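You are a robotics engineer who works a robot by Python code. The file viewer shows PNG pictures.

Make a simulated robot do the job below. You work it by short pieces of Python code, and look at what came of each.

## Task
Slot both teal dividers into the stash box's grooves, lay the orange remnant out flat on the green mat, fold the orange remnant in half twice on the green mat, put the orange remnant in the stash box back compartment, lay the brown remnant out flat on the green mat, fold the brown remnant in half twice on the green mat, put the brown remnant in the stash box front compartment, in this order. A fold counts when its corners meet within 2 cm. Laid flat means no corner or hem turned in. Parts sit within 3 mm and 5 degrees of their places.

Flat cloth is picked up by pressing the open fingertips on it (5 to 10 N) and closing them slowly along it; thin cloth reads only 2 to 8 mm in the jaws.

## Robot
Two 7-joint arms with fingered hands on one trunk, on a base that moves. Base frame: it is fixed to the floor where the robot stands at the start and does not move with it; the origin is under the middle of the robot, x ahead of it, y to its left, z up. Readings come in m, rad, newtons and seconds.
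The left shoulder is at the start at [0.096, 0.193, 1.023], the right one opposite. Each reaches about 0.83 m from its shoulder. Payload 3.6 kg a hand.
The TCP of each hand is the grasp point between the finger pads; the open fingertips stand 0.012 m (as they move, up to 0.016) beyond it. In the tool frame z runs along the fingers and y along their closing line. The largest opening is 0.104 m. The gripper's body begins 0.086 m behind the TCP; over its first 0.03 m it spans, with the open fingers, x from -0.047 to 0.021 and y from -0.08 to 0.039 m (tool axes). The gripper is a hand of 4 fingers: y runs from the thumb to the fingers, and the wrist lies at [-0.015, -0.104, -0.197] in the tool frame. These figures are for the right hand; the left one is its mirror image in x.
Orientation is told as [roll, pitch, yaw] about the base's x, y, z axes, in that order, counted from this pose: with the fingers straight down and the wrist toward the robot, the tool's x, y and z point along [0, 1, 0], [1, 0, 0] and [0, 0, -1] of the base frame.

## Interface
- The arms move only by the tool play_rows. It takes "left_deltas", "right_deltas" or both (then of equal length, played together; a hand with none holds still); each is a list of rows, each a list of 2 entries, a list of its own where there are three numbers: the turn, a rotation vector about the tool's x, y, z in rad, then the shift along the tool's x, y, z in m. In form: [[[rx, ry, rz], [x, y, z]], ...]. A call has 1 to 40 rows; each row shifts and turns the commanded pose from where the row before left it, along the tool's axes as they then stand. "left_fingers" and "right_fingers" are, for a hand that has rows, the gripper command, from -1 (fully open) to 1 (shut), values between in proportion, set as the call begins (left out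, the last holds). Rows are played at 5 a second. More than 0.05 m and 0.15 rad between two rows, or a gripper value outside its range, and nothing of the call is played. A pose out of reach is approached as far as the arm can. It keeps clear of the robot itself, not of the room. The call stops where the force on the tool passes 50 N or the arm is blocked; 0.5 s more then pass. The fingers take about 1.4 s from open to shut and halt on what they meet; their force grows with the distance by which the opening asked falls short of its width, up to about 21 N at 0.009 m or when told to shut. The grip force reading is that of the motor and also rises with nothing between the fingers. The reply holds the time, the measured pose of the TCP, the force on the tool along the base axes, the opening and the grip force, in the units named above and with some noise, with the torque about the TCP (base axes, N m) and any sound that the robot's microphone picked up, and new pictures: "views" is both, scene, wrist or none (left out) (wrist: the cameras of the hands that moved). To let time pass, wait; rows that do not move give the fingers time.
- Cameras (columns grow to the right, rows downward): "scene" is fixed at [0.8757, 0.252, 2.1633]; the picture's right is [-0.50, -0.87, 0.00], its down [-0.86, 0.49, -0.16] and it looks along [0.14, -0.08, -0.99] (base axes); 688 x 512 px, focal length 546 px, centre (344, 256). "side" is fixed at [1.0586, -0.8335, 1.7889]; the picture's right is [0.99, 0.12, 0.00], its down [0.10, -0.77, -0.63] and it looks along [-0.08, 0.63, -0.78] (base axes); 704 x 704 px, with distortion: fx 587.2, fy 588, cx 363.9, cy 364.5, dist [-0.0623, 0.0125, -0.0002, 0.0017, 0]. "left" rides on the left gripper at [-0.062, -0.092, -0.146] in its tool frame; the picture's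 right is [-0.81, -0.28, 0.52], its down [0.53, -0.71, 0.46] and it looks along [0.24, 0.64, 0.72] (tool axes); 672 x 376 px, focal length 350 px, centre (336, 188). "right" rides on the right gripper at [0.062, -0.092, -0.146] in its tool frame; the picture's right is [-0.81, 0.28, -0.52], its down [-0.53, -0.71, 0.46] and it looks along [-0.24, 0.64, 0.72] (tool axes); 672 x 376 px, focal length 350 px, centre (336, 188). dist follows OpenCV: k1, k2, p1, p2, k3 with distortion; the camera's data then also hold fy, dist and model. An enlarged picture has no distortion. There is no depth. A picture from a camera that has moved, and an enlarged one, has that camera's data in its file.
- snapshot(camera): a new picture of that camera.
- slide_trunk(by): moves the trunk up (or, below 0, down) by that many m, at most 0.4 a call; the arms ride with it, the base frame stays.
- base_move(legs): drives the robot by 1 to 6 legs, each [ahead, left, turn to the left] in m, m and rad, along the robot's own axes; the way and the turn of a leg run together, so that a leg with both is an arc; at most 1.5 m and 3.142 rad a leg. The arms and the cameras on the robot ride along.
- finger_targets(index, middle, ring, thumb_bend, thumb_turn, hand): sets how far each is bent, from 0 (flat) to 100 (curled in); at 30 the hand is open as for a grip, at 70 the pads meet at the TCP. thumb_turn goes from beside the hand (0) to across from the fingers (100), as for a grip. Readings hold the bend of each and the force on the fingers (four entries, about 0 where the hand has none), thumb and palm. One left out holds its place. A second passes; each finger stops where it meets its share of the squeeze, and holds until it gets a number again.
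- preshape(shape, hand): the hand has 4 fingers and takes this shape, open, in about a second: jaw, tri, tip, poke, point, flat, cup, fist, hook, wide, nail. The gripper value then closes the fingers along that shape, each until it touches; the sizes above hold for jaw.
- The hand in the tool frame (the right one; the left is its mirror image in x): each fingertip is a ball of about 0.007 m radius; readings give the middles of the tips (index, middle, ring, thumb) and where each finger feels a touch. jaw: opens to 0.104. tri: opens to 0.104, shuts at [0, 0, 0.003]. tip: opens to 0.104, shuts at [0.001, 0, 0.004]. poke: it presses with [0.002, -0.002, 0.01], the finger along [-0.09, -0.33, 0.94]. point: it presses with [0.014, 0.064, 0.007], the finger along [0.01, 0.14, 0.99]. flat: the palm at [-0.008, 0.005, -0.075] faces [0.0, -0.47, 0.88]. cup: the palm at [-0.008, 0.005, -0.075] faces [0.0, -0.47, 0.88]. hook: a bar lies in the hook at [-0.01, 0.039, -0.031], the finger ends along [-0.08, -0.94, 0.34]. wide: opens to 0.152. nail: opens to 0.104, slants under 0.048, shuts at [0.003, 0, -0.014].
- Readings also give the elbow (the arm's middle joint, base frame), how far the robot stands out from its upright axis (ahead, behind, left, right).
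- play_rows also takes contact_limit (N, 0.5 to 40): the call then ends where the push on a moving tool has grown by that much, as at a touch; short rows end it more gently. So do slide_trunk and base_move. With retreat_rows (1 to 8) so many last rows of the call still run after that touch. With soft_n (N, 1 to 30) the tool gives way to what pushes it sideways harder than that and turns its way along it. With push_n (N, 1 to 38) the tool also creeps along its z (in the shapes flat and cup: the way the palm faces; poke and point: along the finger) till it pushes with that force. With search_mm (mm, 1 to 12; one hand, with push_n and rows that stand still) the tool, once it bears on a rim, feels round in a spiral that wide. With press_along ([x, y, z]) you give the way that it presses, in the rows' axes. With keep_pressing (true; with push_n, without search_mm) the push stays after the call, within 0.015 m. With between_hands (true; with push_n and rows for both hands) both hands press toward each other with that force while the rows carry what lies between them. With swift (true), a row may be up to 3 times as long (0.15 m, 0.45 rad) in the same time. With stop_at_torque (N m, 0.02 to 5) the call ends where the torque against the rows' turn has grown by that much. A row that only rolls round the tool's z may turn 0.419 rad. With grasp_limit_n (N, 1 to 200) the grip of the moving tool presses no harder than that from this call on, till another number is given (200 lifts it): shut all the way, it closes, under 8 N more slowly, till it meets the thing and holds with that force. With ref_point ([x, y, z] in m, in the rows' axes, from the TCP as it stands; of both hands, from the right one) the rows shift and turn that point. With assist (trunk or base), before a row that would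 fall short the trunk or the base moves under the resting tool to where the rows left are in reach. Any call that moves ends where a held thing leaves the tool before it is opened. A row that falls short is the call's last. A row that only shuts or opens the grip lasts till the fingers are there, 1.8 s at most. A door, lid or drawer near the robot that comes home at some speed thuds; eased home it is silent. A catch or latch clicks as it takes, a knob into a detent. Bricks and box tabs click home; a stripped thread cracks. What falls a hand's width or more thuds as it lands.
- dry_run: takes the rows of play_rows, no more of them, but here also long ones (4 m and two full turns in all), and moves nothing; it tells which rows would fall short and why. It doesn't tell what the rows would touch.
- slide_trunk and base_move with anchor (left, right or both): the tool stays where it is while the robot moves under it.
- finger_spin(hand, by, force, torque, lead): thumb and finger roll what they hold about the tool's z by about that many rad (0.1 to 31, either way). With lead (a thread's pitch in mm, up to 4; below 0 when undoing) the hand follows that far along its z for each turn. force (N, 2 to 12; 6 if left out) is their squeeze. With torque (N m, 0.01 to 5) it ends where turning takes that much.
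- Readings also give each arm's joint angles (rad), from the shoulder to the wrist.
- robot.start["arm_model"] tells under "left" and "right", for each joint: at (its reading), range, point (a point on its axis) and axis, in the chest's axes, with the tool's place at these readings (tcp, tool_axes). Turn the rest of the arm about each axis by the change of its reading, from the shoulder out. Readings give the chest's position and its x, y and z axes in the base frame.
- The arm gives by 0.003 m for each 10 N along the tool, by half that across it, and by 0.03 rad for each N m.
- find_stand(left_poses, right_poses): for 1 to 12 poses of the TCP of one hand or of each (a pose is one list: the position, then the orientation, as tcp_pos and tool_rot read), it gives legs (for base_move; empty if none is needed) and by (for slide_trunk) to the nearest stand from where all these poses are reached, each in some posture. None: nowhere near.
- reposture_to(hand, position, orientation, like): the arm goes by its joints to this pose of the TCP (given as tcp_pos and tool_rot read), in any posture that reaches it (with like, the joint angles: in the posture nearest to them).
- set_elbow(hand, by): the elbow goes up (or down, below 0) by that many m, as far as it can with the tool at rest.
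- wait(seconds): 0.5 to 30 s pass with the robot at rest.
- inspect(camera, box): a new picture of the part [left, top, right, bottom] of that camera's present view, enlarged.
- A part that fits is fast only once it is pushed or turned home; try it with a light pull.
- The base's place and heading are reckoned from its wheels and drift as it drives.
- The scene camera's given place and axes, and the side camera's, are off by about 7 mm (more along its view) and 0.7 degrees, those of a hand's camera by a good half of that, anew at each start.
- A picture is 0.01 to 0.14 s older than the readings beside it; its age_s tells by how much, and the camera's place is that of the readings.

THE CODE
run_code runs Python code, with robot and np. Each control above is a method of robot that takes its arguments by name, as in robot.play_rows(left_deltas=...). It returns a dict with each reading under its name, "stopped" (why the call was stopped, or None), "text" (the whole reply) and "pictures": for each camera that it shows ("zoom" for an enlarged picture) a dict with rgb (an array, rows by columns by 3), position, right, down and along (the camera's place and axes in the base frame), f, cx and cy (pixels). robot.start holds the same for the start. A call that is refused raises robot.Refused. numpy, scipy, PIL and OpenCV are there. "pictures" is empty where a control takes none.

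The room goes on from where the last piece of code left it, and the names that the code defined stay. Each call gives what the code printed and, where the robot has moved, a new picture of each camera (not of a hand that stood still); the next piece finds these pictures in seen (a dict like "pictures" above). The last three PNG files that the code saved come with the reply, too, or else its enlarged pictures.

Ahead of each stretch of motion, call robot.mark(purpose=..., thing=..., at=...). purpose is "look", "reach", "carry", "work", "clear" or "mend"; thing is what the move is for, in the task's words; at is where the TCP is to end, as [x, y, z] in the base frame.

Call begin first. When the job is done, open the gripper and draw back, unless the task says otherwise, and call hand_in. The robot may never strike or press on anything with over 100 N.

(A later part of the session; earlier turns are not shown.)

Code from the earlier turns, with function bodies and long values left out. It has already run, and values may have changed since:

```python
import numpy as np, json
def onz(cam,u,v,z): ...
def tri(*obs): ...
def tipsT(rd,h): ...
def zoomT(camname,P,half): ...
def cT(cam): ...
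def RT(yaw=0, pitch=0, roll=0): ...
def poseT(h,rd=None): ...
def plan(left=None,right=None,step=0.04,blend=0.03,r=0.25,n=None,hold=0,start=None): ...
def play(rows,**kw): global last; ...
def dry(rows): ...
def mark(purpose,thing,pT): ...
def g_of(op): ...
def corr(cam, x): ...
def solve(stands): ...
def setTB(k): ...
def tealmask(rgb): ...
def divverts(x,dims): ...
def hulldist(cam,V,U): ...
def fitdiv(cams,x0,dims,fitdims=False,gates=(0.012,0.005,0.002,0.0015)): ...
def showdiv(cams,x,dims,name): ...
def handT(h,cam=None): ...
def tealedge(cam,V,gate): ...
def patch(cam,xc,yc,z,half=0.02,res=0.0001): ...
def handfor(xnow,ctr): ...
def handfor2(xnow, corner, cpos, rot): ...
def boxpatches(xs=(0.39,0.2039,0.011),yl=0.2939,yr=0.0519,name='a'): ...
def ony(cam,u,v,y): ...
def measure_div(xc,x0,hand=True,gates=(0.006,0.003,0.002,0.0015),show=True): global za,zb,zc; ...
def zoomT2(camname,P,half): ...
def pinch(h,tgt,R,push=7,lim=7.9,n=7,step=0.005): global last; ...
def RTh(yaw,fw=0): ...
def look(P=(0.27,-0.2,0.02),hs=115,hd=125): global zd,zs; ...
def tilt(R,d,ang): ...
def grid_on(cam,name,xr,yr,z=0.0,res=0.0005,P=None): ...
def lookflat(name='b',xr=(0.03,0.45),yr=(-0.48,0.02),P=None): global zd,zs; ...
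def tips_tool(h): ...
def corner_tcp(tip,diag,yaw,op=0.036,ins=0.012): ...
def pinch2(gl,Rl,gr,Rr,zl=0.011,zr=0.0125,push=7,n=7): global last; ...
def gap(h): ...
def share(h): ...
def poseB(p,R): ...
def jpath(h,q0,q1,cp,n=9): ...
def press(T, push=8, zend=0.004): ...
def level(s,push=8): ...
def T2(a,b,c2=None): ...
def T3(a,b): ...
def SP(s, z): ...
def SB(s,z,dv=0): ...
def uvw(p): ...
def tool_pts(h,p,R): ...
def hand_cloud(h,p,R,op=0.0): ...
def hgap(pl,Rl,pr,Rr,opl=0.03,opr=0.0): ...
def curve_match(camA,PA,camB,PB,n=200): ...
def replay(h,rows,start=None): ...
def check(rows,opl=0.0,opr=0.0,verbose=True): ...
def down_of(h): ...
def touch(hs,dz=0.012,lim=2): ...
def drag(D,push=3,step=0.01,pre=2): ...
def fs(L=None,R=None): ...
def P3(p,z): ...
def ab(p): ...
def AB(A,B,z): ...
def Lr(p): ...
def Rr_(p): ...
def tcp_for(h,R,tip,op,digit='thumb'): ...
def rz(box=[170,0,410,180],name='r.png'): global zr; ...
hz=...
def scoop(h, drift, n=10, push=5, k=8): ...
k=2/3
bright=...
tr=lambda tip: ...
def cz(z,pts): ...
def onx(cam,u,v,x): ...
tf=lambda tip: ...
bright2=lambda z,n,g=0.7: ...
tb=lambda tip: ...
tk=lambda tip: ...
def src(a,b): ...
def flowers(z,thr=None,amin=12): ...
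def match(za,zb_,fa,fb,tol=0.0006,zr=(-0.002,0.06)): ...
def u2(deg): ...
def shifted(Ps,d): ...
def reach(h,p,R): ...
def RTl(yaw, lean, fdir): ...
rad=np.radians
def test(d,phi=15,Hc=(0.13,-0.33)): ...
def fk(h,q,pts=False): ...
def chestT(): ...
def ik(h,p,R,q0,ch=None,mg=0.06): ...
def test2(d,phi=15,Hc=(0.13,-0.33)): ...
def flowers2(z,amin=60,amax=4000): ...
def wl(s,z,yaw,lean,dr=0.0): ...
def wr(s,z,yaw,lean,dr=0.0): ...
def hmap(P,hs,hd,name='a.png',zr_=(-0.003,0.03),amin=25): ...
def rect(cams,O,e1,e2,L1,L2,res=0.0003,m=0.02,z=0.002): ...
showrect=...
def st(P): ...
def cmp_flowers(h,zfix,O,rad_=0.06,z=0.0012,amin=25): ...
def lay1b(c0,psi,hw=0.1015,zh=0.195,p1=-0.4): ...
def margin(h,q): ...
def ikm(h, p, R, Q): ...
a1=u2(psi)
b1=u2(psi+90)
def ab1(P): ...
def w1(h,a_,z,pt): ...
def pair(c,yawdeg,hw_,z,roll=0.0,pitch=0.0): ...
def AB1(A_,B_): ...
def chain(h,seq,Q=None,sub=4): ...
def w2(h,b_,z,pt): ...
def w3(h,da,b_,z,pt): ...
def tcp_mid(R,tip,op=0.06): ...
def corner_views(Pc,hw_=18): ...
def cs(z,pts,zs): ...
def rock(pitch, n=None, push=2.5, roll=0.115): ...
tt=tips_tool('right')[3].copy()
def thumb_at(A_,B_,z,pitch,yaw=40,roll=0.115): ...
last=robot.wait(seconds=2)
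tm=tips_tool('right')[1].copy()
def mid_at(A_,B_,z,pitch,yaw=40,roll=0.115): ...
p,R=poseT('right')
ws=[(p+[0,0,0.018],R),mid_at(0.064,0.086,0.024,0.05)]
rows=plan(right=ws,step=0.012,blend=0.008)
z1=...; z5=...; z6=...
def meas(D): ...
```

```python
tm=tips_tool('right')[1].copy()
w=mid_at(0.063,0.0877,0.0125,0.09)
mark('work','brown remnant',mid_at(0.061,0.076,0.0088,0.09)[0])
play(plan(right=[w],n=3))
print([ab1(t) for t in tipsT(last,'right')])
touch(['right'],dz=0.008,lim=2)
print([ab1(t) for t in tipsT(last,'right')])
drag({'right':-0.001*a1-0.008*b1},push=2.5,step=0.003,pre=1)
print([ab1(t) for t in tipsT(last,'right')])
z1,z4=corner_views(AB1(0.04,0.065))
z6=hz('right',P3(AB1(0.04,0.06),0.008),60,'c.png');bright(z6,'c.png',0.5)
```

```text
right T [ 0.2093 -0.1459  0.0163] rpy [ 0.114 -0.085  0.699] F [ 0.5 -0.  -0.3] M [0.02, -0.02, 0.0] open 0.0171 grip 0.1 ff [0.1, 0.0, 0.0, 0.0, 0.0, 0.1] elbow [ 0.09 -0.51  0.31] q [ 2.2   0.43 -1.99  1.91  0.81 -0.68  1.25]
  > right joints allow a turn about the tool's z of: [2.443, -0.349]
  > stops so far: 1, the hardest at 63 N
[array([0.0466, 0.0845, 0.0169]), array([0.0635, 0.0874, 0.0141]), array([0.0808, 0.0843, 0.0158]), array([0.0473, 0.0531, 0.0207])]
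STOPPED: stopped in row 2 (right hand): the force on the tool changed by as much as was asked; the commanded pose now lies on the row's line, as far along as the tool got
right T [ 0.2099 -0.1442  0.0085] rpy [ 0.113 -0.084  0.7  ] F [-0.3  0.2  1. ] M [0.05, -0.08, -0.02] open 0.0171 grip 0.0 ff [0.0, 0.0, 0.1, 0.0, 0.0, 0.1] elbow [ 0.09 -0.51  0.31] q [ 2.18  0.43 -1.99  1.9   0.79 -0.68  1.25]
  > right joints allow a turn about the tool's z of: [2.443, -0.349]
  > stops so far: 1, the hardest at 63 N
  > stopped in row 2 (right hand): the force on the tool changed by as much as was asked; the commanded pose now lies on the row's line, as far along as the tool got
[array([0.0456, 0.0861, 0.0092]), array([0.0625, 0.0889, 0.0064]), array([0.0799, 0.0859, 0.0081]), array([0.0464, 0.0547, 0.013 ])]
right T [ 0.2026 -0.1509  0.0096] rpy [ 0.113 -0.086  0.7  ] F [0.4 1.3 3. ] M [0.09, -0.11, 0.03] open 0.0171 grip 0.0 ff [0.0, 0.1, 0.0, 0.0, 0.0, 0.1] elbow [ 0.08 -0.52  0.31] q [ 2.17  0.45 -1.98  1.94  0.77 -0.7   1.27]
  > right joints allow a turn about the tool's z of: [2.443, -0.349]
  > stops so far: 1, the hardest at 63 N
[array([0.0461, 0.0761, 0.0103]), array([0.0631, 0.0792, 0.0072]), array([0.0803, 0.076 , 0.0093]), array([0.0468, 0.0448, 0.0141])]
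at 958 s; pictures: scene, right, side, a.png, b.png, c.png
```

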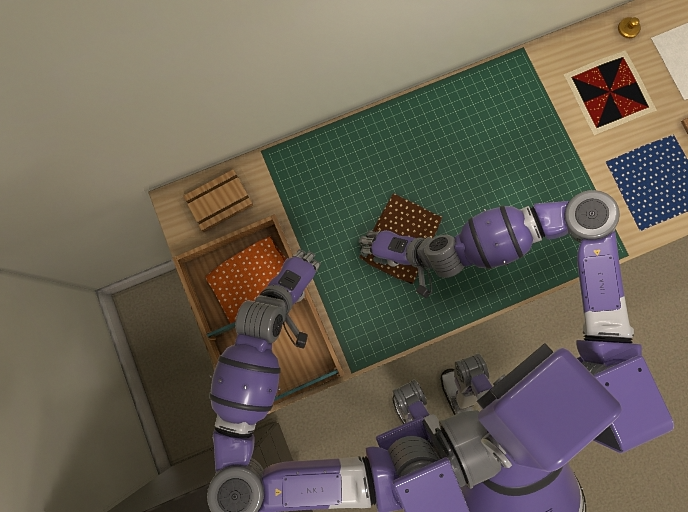

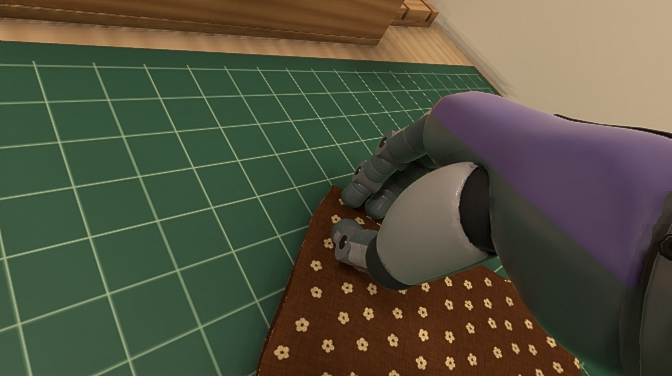

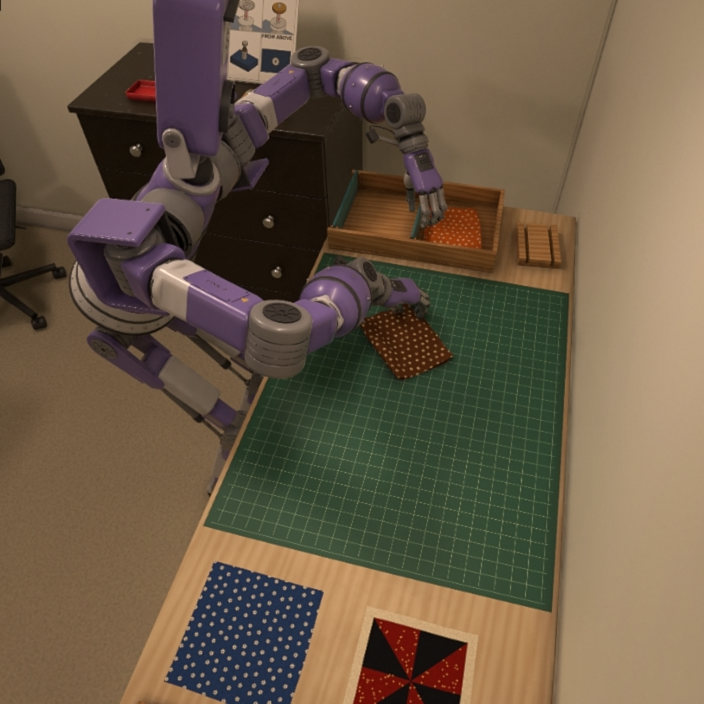

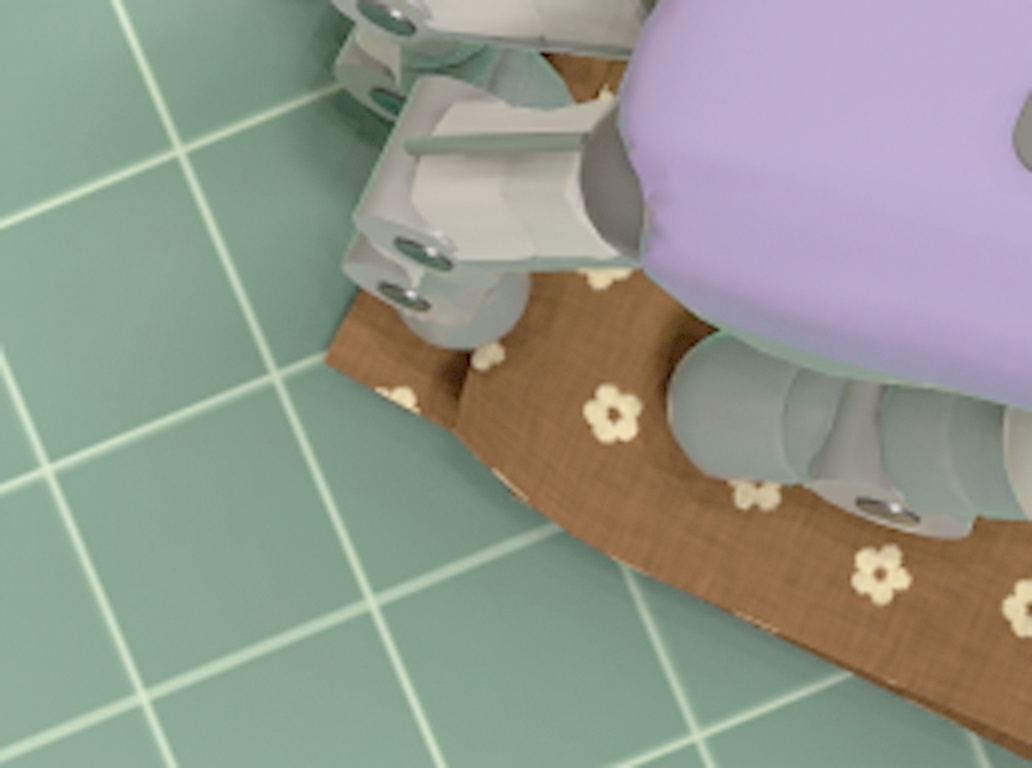

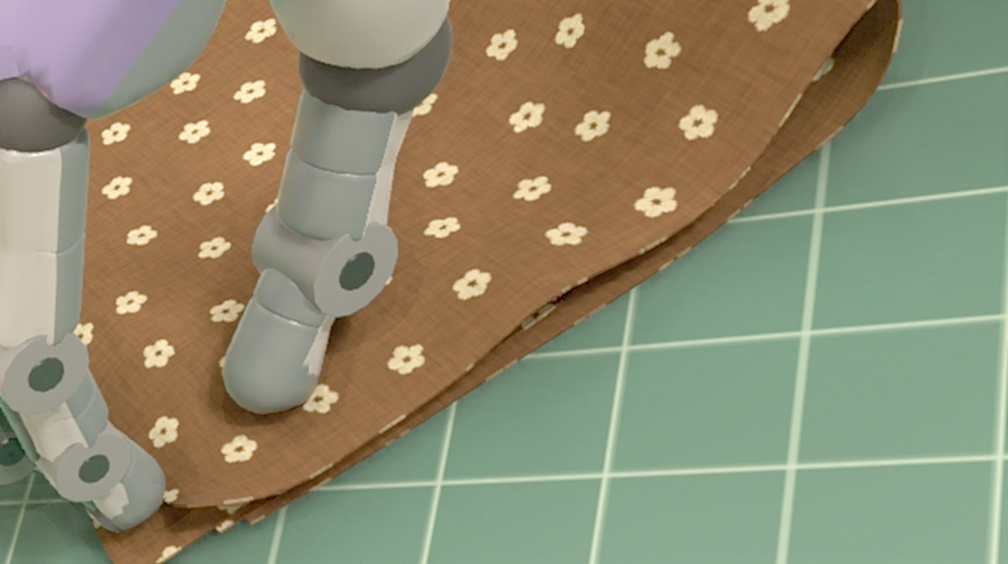

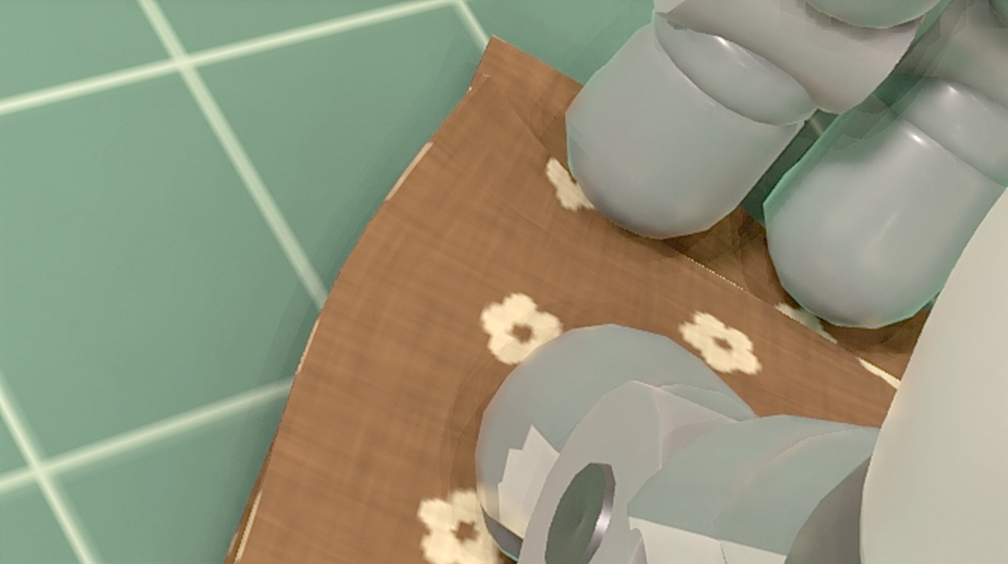

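```python
z5=hz('left',P3(AB1(0.04,0.05),0.008),50,'c.png')
drag({'right':-0.001*a1-0.008*b1},push=2.5,step=0.003,pre=0)
print([ab1(t) for t in tipsT(last,'right')])
z1,z4=corner_views(AB1(0.04,0.065))
z5=hz('left',P3(AB1(0.04,0.05),0.008),50,'c.png');bright(z5,'c.png',0.5)
```

```text
right T [ 0.1965 -0.1544  0.0101] rpy [ 0.112 -0.09   0.699] F [0.2 0.3 2.7] M [0.08, -0.12, 0.02] open 0.0171 grip 0.0 ff [0.0, 0.1, 0.0, 0.0, 0.0, 0.0] elbow [ 0.08 -0.53  0.3 ] q [ 2.16  0.48 -1.98  1.97  0.75 -0.71  1.28]
  > right joints allow a turn about the tool's z of: [2.443, -0.524]
  > stops so far: 1, the hardest at 63 N
[array([0.0448, 0.0693, 0.011 ]), array([0.0618, 0.0723, 0.0079]), array([0.079 , 0.0691, 0.0099]), array([0.0455, 0.0379, 0.0147])]
at 959 s; pictures: scene, right, side, a.png, b.png, c.png
```

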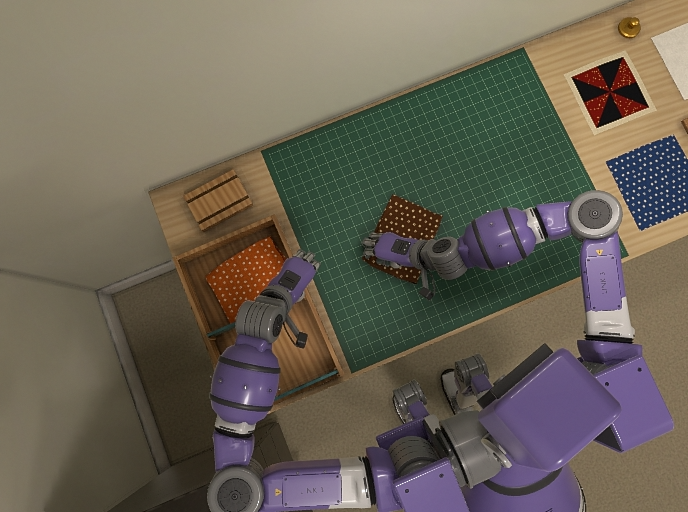

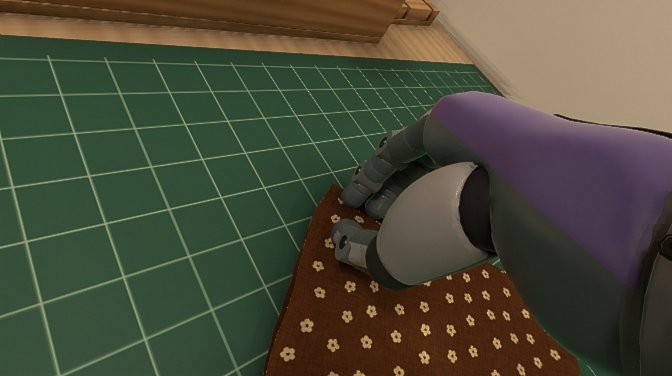

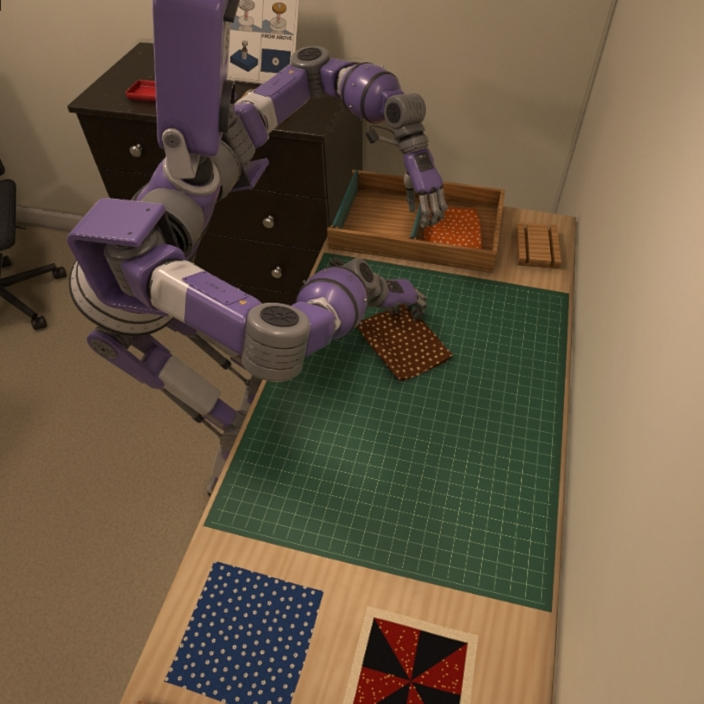

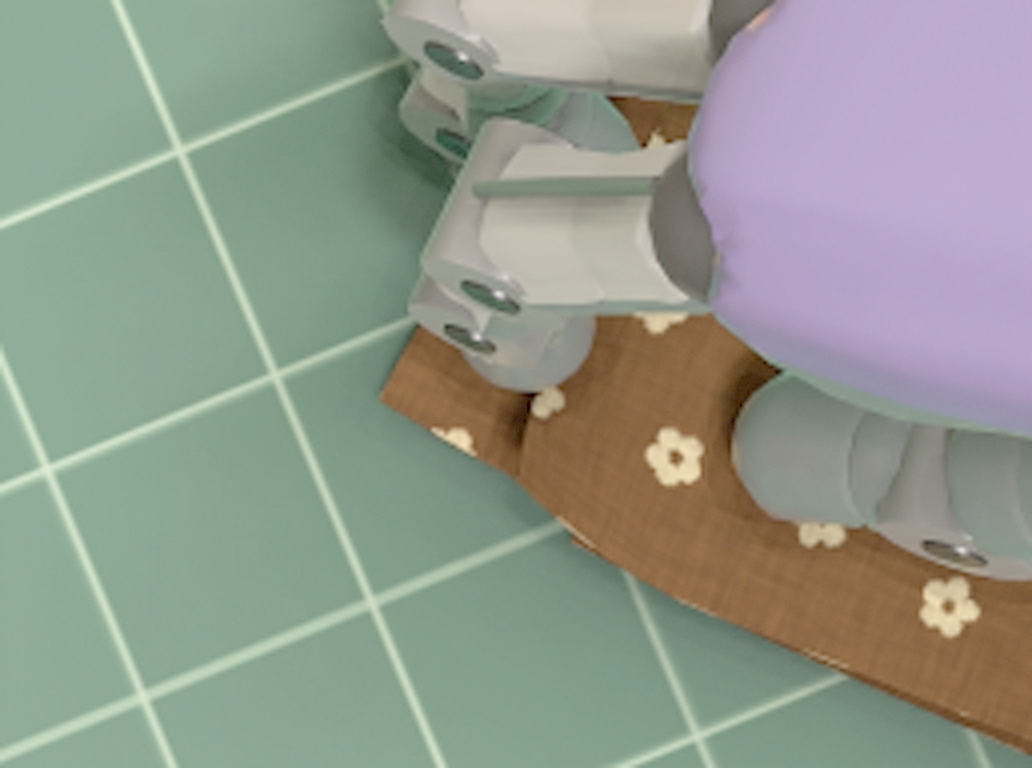

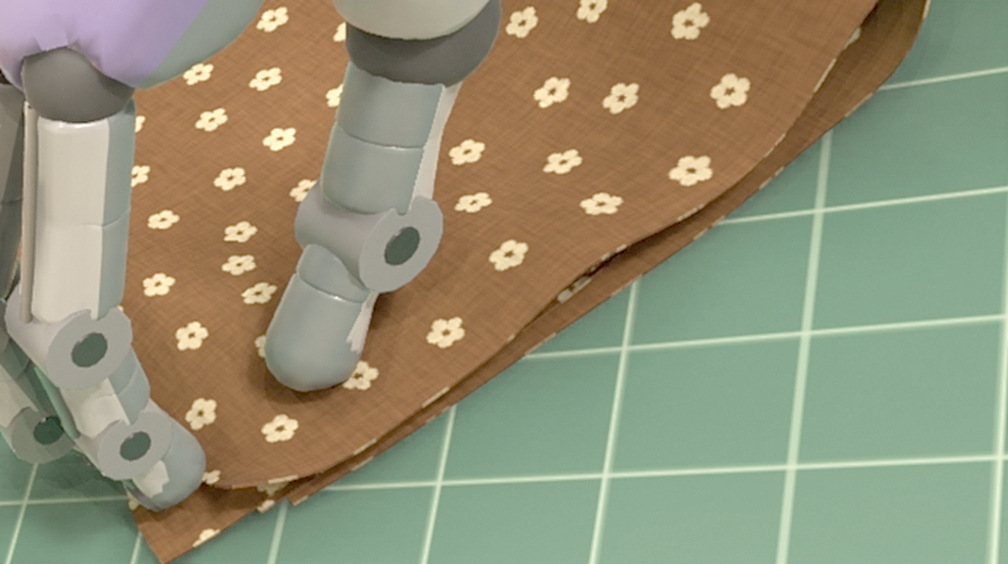

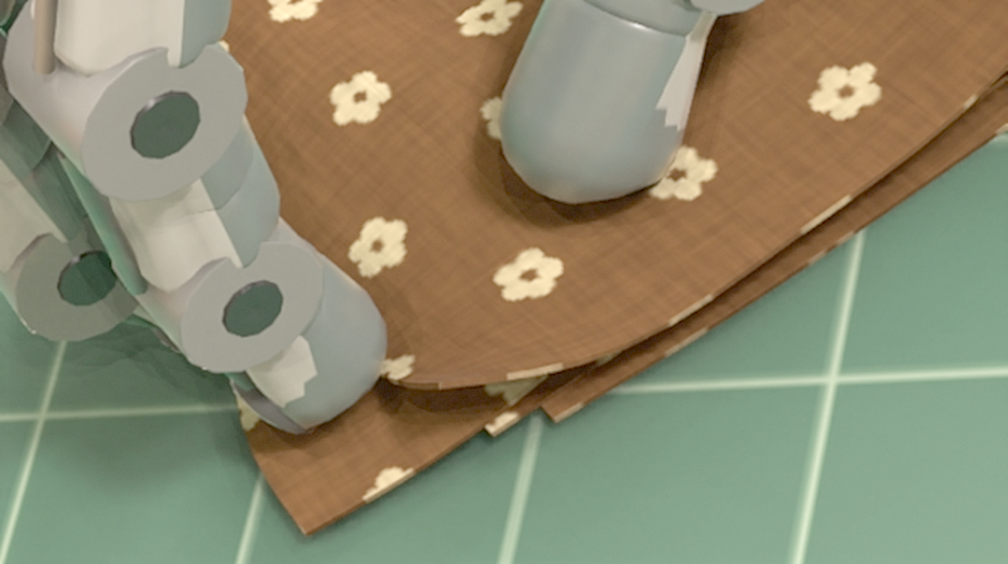

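```python
cC,cA=chestT()
g=AB1(0.07,-0.035)
for yaw in(-140,-130):
    seq=[(P3(AB1(0.06,0.03),0.12),RT(rad(-100))),(P3(g,0.06),RT(rad(yaw))),(P3(g,0.016),RT(rad(yaw))),(P3(g+0.022*b1,0.016),RT(rad(yaw),0.3)),(P3(g,0.04),RT(rad(yaw),-0.4)),(P3(g-0.02*b1,0.04),RT(rad(yaw),-1.0))]
    print(yaw)
    for o_ in chain('left',seq): print('  ',o_)
P=P3(AB1(0.12,0.02),0.004)
zA=zoomT('scene',P,70);zB=zoomT('side',P,70)
showrect([zA,zB],AB1(0.02,-0.07),a1,b1,0.2,0.16,z=0.005,res=0.00025)
z5=hz('left',P3(AB1(0.035,-0.04),0.012),55,'c.png');bright(z5,'c.png',0.5)
```

```text
-140
   (array([ 2.26,  0.7 , -1.71,  1.67,  2.17, -1.08, -0.93]), np.float64(0.0), np.float64(0.57), 1)
   (array([ 2.1 ,  0.43, -1.68,  1.5 ,  2.21, -1.36, -1.48]), np.float64(0.0), np.float64(0.64), 5)
   (array([ 2.03,  0.41, -1.72,  1.47,  2.17, -1.3 , -1.53]), np.float64(0.0), np.float64(0.66), 5)
   (array([ 1.9 ,  0.38, -1.62,  1.13,  2.38, -1.54, -1.79]), np.float64(0.0), np.float64(0.47), 6)
   (array([ 2.22,  0.35, -1.82,  1.72,  1.87, -1.24, -1.16]), np.float64(0.0), np.float64(0.59), 6)
   (array([ 2.37, -0.  , -2.01,  1.87,  1.49, -1.37, -0.58]), np.float64(0.0), np.float64(0.4), 2)
-130
   (array([ 2.26,  0.7 , -1.71,  1.67,  2.17, -1.08, -0.93]), np.float64(0.0), np.float64(0.57), 1)
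   (array([ 2.11,  0.49, -1.7 ,  1.58,  2.19, -1.24, -1.33]), np.float64(0.0), np.float64(0.67), 5)
   (array([ 2.04,  0.47, -1.73,  1.55,  2.15, -1.18, -1.38]), np.float64(0.0), np.float64(0.68), 5)
   (array([ 1.89,  0.48, -1.61,  1.27,  2.38, -1.37, -1.67]), np.float64(0.0), np.float64(0.48), 5)
   (array([ 2.25,  0.35, -1.85,  1.73,  1.87, -1.18, -0.99]), np.float64(0.0), np.float64(0.61), 5)
   (array([ 2.39, -0.05, -2.04,  1.79,  1.58, -1.36, -0.49]), np.float64(0.0), np.float64(0.35), 2)
at 959 s; pictures: a.png, b.png, c.png
```

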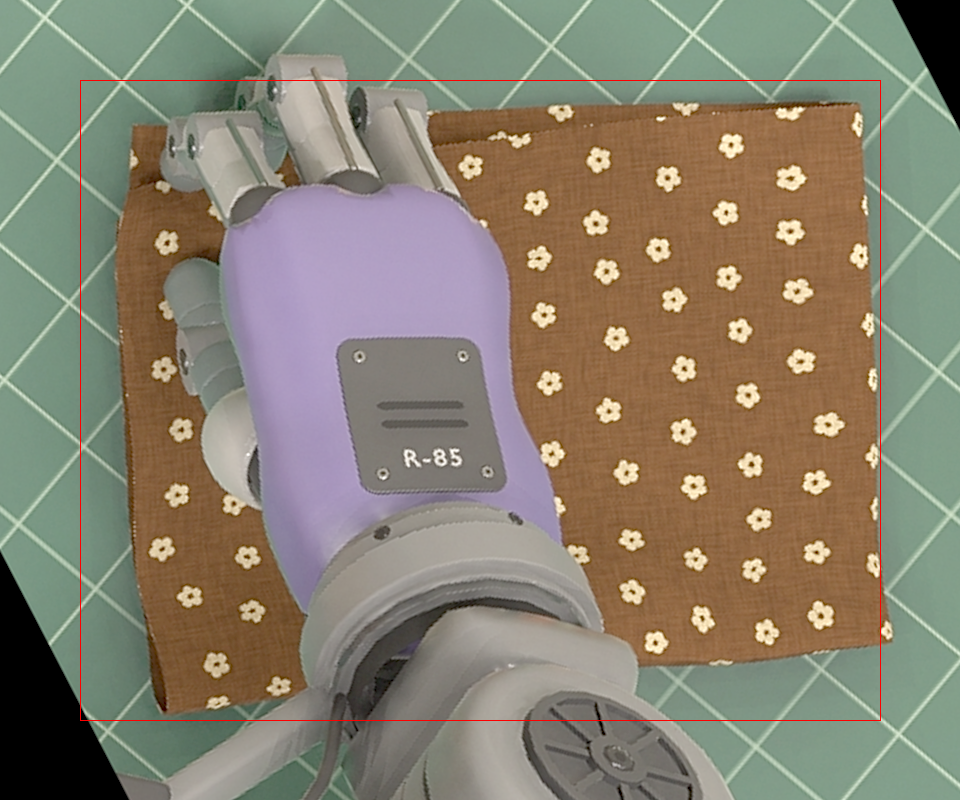

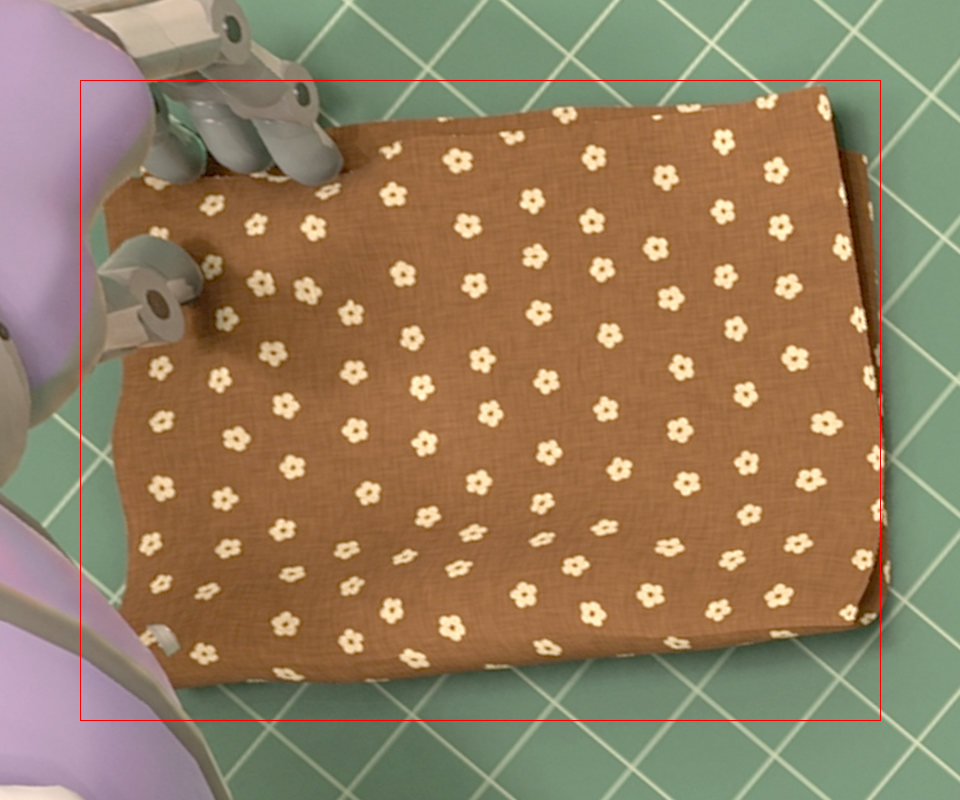

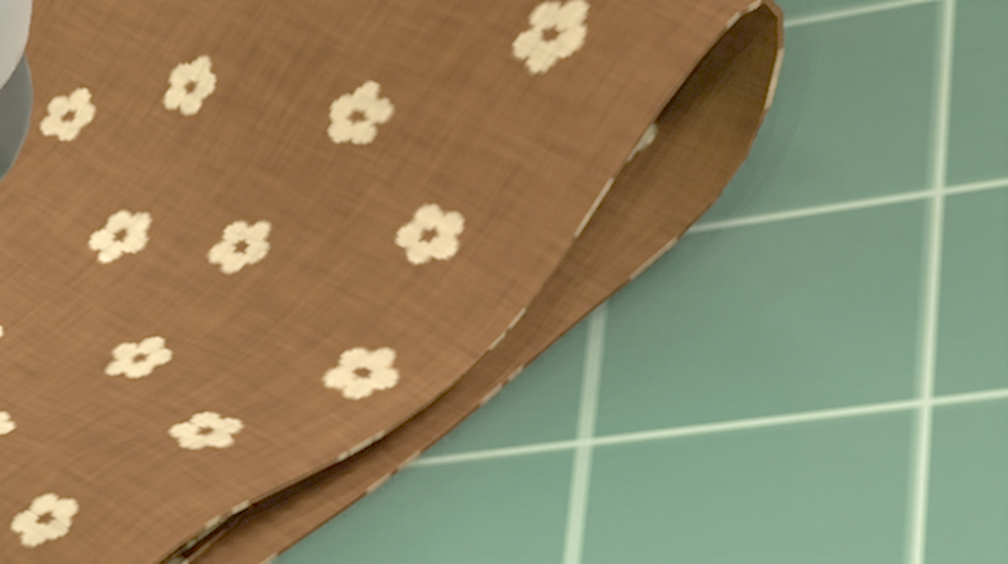

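```python
YS=rad(-135);gS=AB1(0.081,-0.0445);Rs_=RT(YS,0.02)
p,R=poseT('right')
WR_=[(p+[0,0,0.03],R),((0.27,-0.22,0.085),RT(rad(45),0.05,0.08)),((0.36,-0.34,0.10),RT(rad(60),0.05))]
WL_=[((0.205,0.02,0.14),RT(rad(-60),0.05)),((0.19,-0.09,0.125),RT(rad(-105),0.0)),(P3(gS+0.01*b1,0.085),RT(rad(-130),0.02)),(P3(gS,0.05),Rs_)]
rows=plan(left=WL_,right=WR_,step=0.035,blend=0.025)
ok=check(rows,0.045,0.05)
if ok:
    L=replay('left',rows);R_=replay('right',rows)
    print([hgap(*l,*r,opl=0.045,opr=0.05)[0] for l,r in zip(L,R_)])
    print([round(float(np.linalg.norm((l[0]+l[1]@np.array([0.015,-0.104,-0.197]))-(r[0]+r[1]@np.array([-0.015,-0.104,-0.197])))),3) for l,r in zip(L,R_)])
```

```text
rows 18 min gap 0.087 at 7 dist [0.185 0.237] | every row is in reach
[np.float64(0.127), np.float64(0.117), np.float64(0.108), np.float64(0.099), np.float64(0.096), np.float64(0.095), np.float64(0.089), np.float64(0.087), np.float64(0.09), np.float64(0.098), np.float64(0.109), np.float64(0.121), np.float64(0.115), np.float64(0.109), np.float64(0.11), np.float64(0.12), np.float64(0.132), np.float64(0.139)]
[0.417, 0.411, 0.407, 0.402, 0.398, 0.393, 0.387, 0.381, 0.376, 0.373, 0.367, 0.351, 0.332, 0.313, 0.296, 0.292, 0.295, 0.298]
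at 959 s; pictures: scene, side
```

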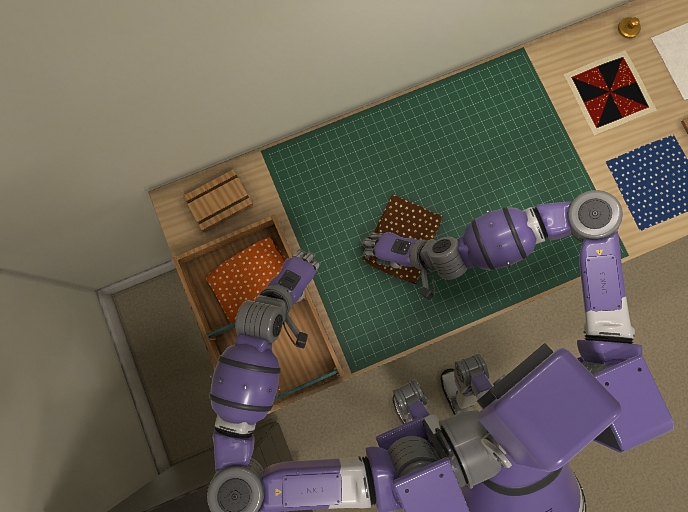

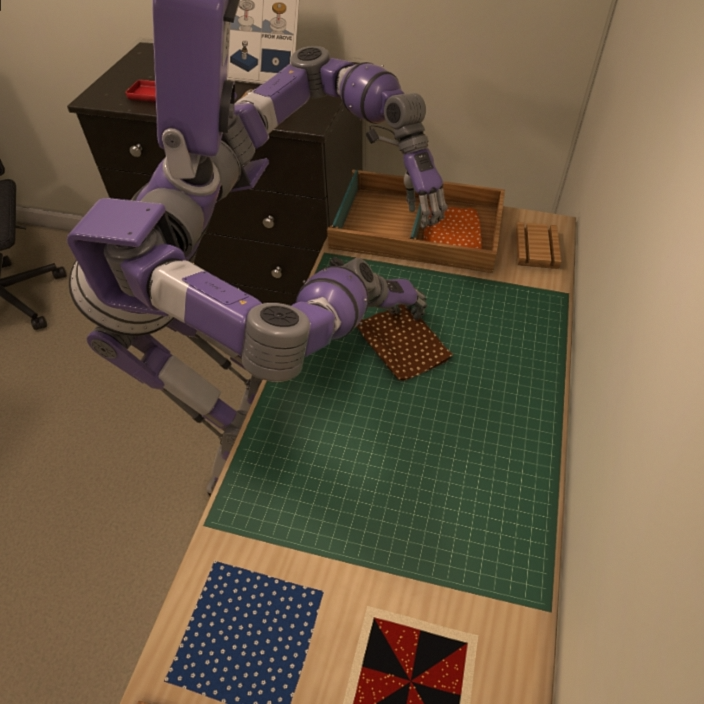

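```python
mark('reach','brown remnant',P3(gS,0.016))
play({k_:v[:8] for k_,v in rows.items()},left_fingers=g_of(0.045))
z1=zoomT('scene',P3(AB1(0.04,0.06),0.004),18);bright2(z1,'a.png',0.5)
z5=hz('left',P3(AB1(0.04,0.05),0.008),60,'b.png');bright(z5,'b.png',0.5)
play({k_:v[8:] for k_,v in rows.items()},right_fingers=g_of(0.05))
print([ab1(t) for t in tipsT(last,'left')])
zS=zoomT('side',P3(AB1(0.1,-0.02),0.01),50);bright2(zS,'c.png',0.5)
```

```text
STOPPED: stopped in row 3 (right hand): the held thing left the tool; the commanded pose is now the measured one
left T [0.2059 0.0318 0.1421] rpy [ 0.005 -0.047 -0.924] F [ 0.8 -0.7 -0.2] M [0.01, 0.0, 0.03] open 0.0459 grip 0.0 ff [0.0, 0.0, 0.1, 0.0, 0.1, 0.1] elbow [-0.1   0.27  0.33] q [ 2.43  1.31 -1.82  1.93  1.9  -0.93 -0.39]
right T [ 0.1948 -0.1546  0.0181] rpy [ 0.113 -0.084  0.699] F [ 0.8 -0.2 -0.1] M [0.0, 0.02, -0.01] open 0.0171 grip 0.1 ff [0.0, 0.1, 0.0, 0.0, 0.0, 0.0] elbow [ 0.08 -0.53  0.31] q [ 2.18  0.48 -1.97  1.98  0.78 -0.72  1.26]
  > left joints allow a turn about the tool's z of: [2.793, -2.967]
  > right joints allow a turn about the tool's z of: [2.269, -0.349]
  > stops so far: 1, the hardest at 63 N
  > stopped in row 3 (right hand): the held thing left the tool; the commanded pose is now the measured one
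left T [ 0.2759 -0.1397  0.0648] rpy [ 0.013 -0.042 -1.758] F [-0.1 -0.8 -0.5] M [0.05, 0.01, 0.01] open 0.0457 grip 0.0 ff [0.1, 0.1, 0.0, 0.0, 0.1, 0.1] elbow [0.07 0.13 0.29] q [ 2.1   0.58 -1.69  1.26  2.25 -1.15 -1.26]
right T [ 0.2845 -0.2906  0.0343] rpy [ 0.02  -0.083  0.966] F [ 0.3 -0.5 -0.1] M [0.02, 0.01, -0.01] open 0.0489 grip 0.1 ff [0.0, 0.0, 0.0, 0.0, 0.0, 0.1] elbow [ 0.04 -0.59  0.33] q [ 2.28  0.72 -2.05  1.67  1.79 -0.46 -0.15]
  > left joints allow a turn about the tool's z of: [1.745, -0.873]
  > right joints allow a turn about the tool's z of: [0.0, -1.92]
  > stops so far: 1, the hardest at 63 N
[array([0.1043, 0.0749, 0.0622]), array([0.1185, 0.0846, 0.0624]), array([0.131 , 0.0959, 0.0672]), array([0.0723, 0.1238, 0.0607])]
at 963 s; pictures: scene, right, left, side, a.png, b.png, c.png
```

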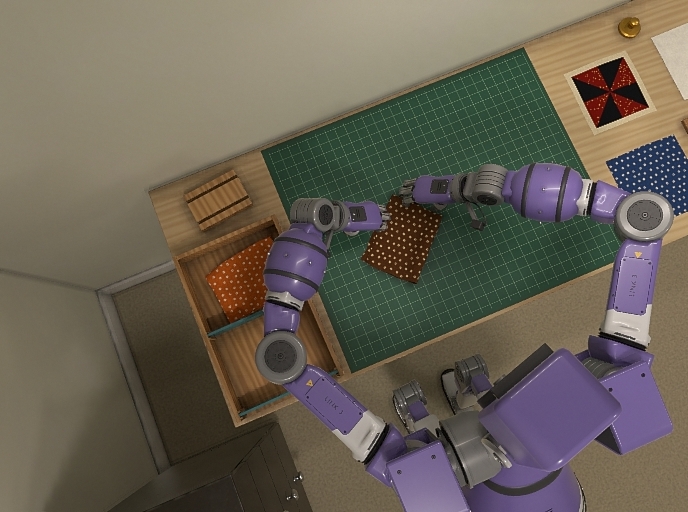

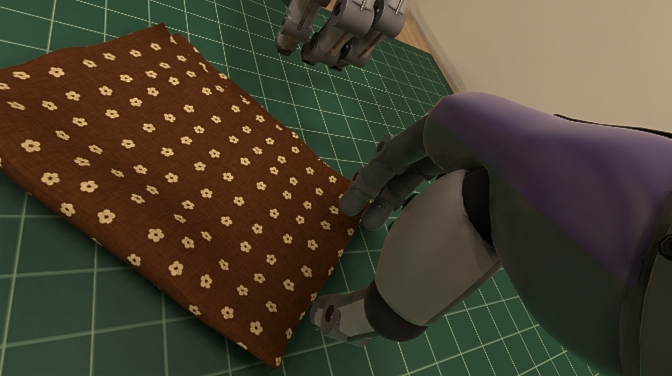

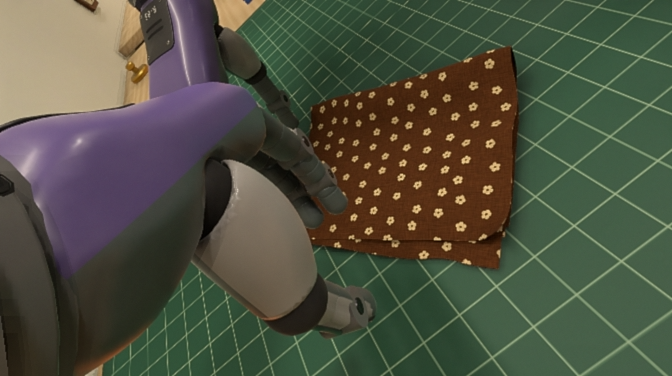

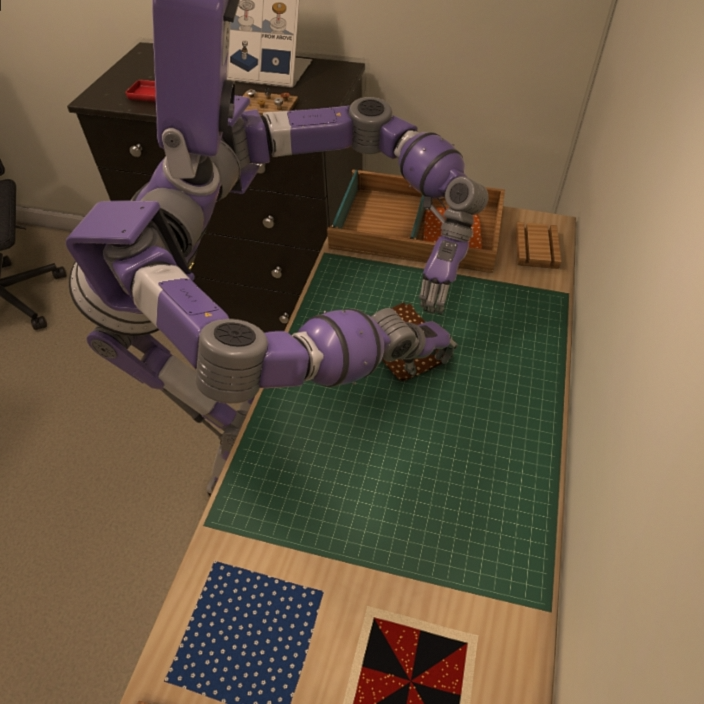

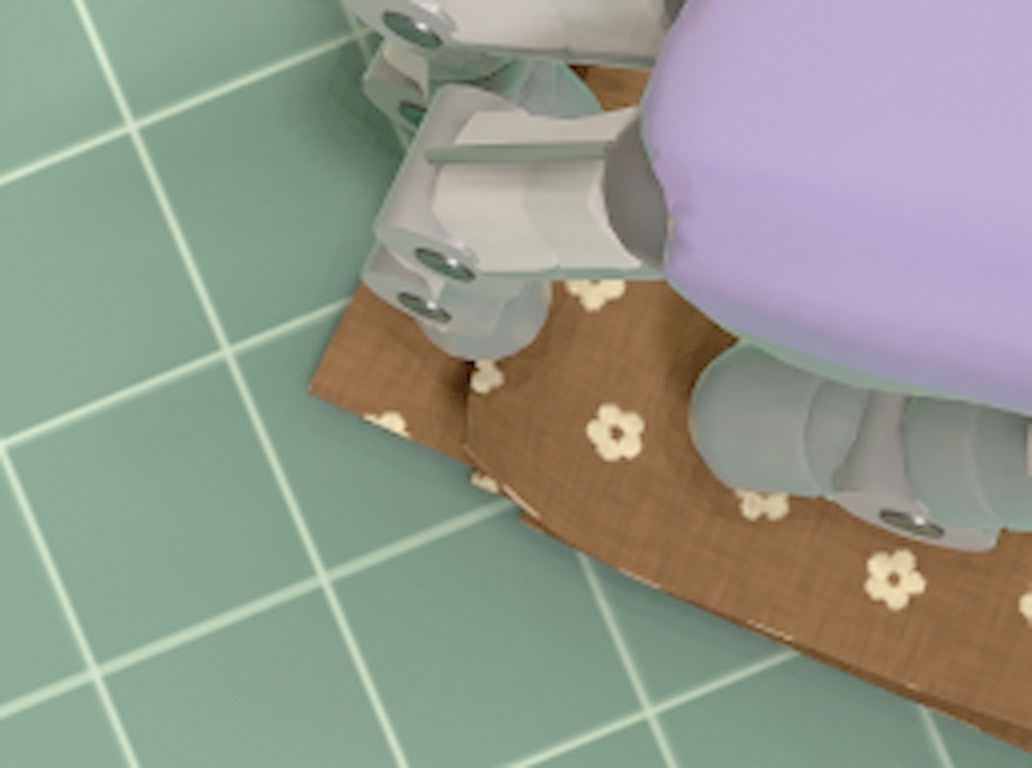

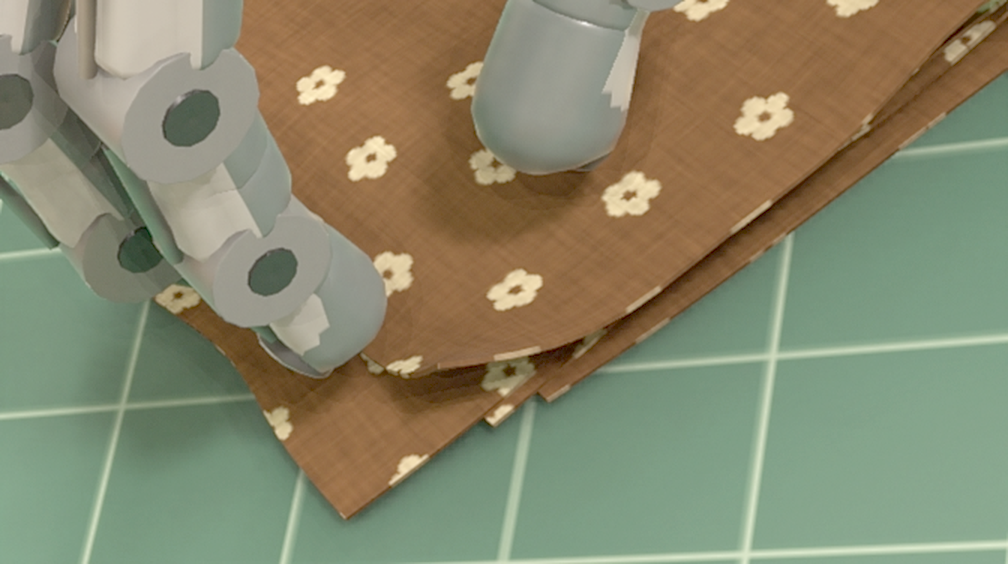

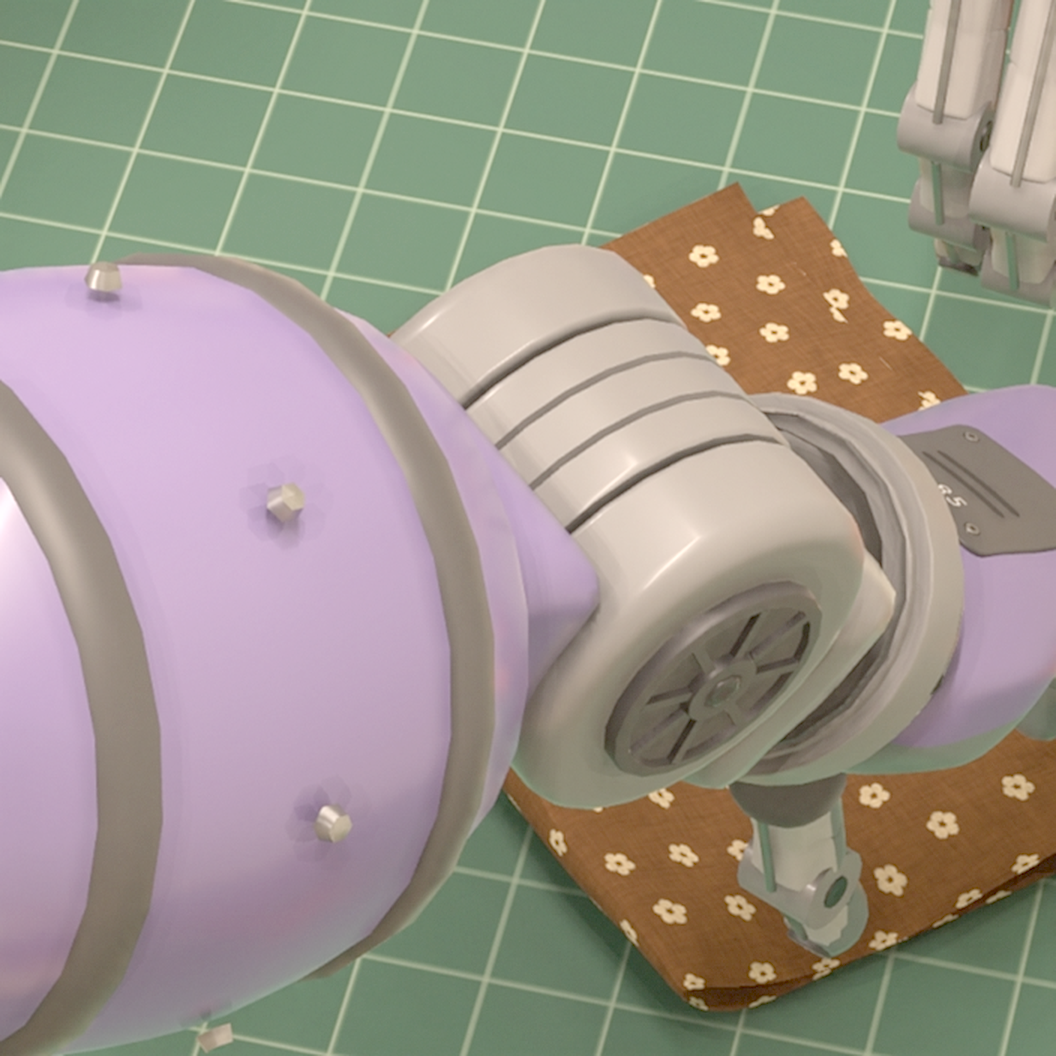

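```python
P=P3(AB1(0.12,0.01),0.004)
zA=zoomT('scene',P,70)
showrect([zA],AB1(0.02,-0.07),a1,b1,0.2,0.16,z=0.005,res=0.00025)
z1=zoomT('scene',P3(AB1(0.04,0.06),0.004),18);bright2(z1,'b.png',0.5)
z5=hz('left',P3(AB1(0.035,0.065),0.008),60,'c.png');bright(z5,'c.png',0.5)
```

```text
at 963 s; pictures: a.png, b.png, c.png
```

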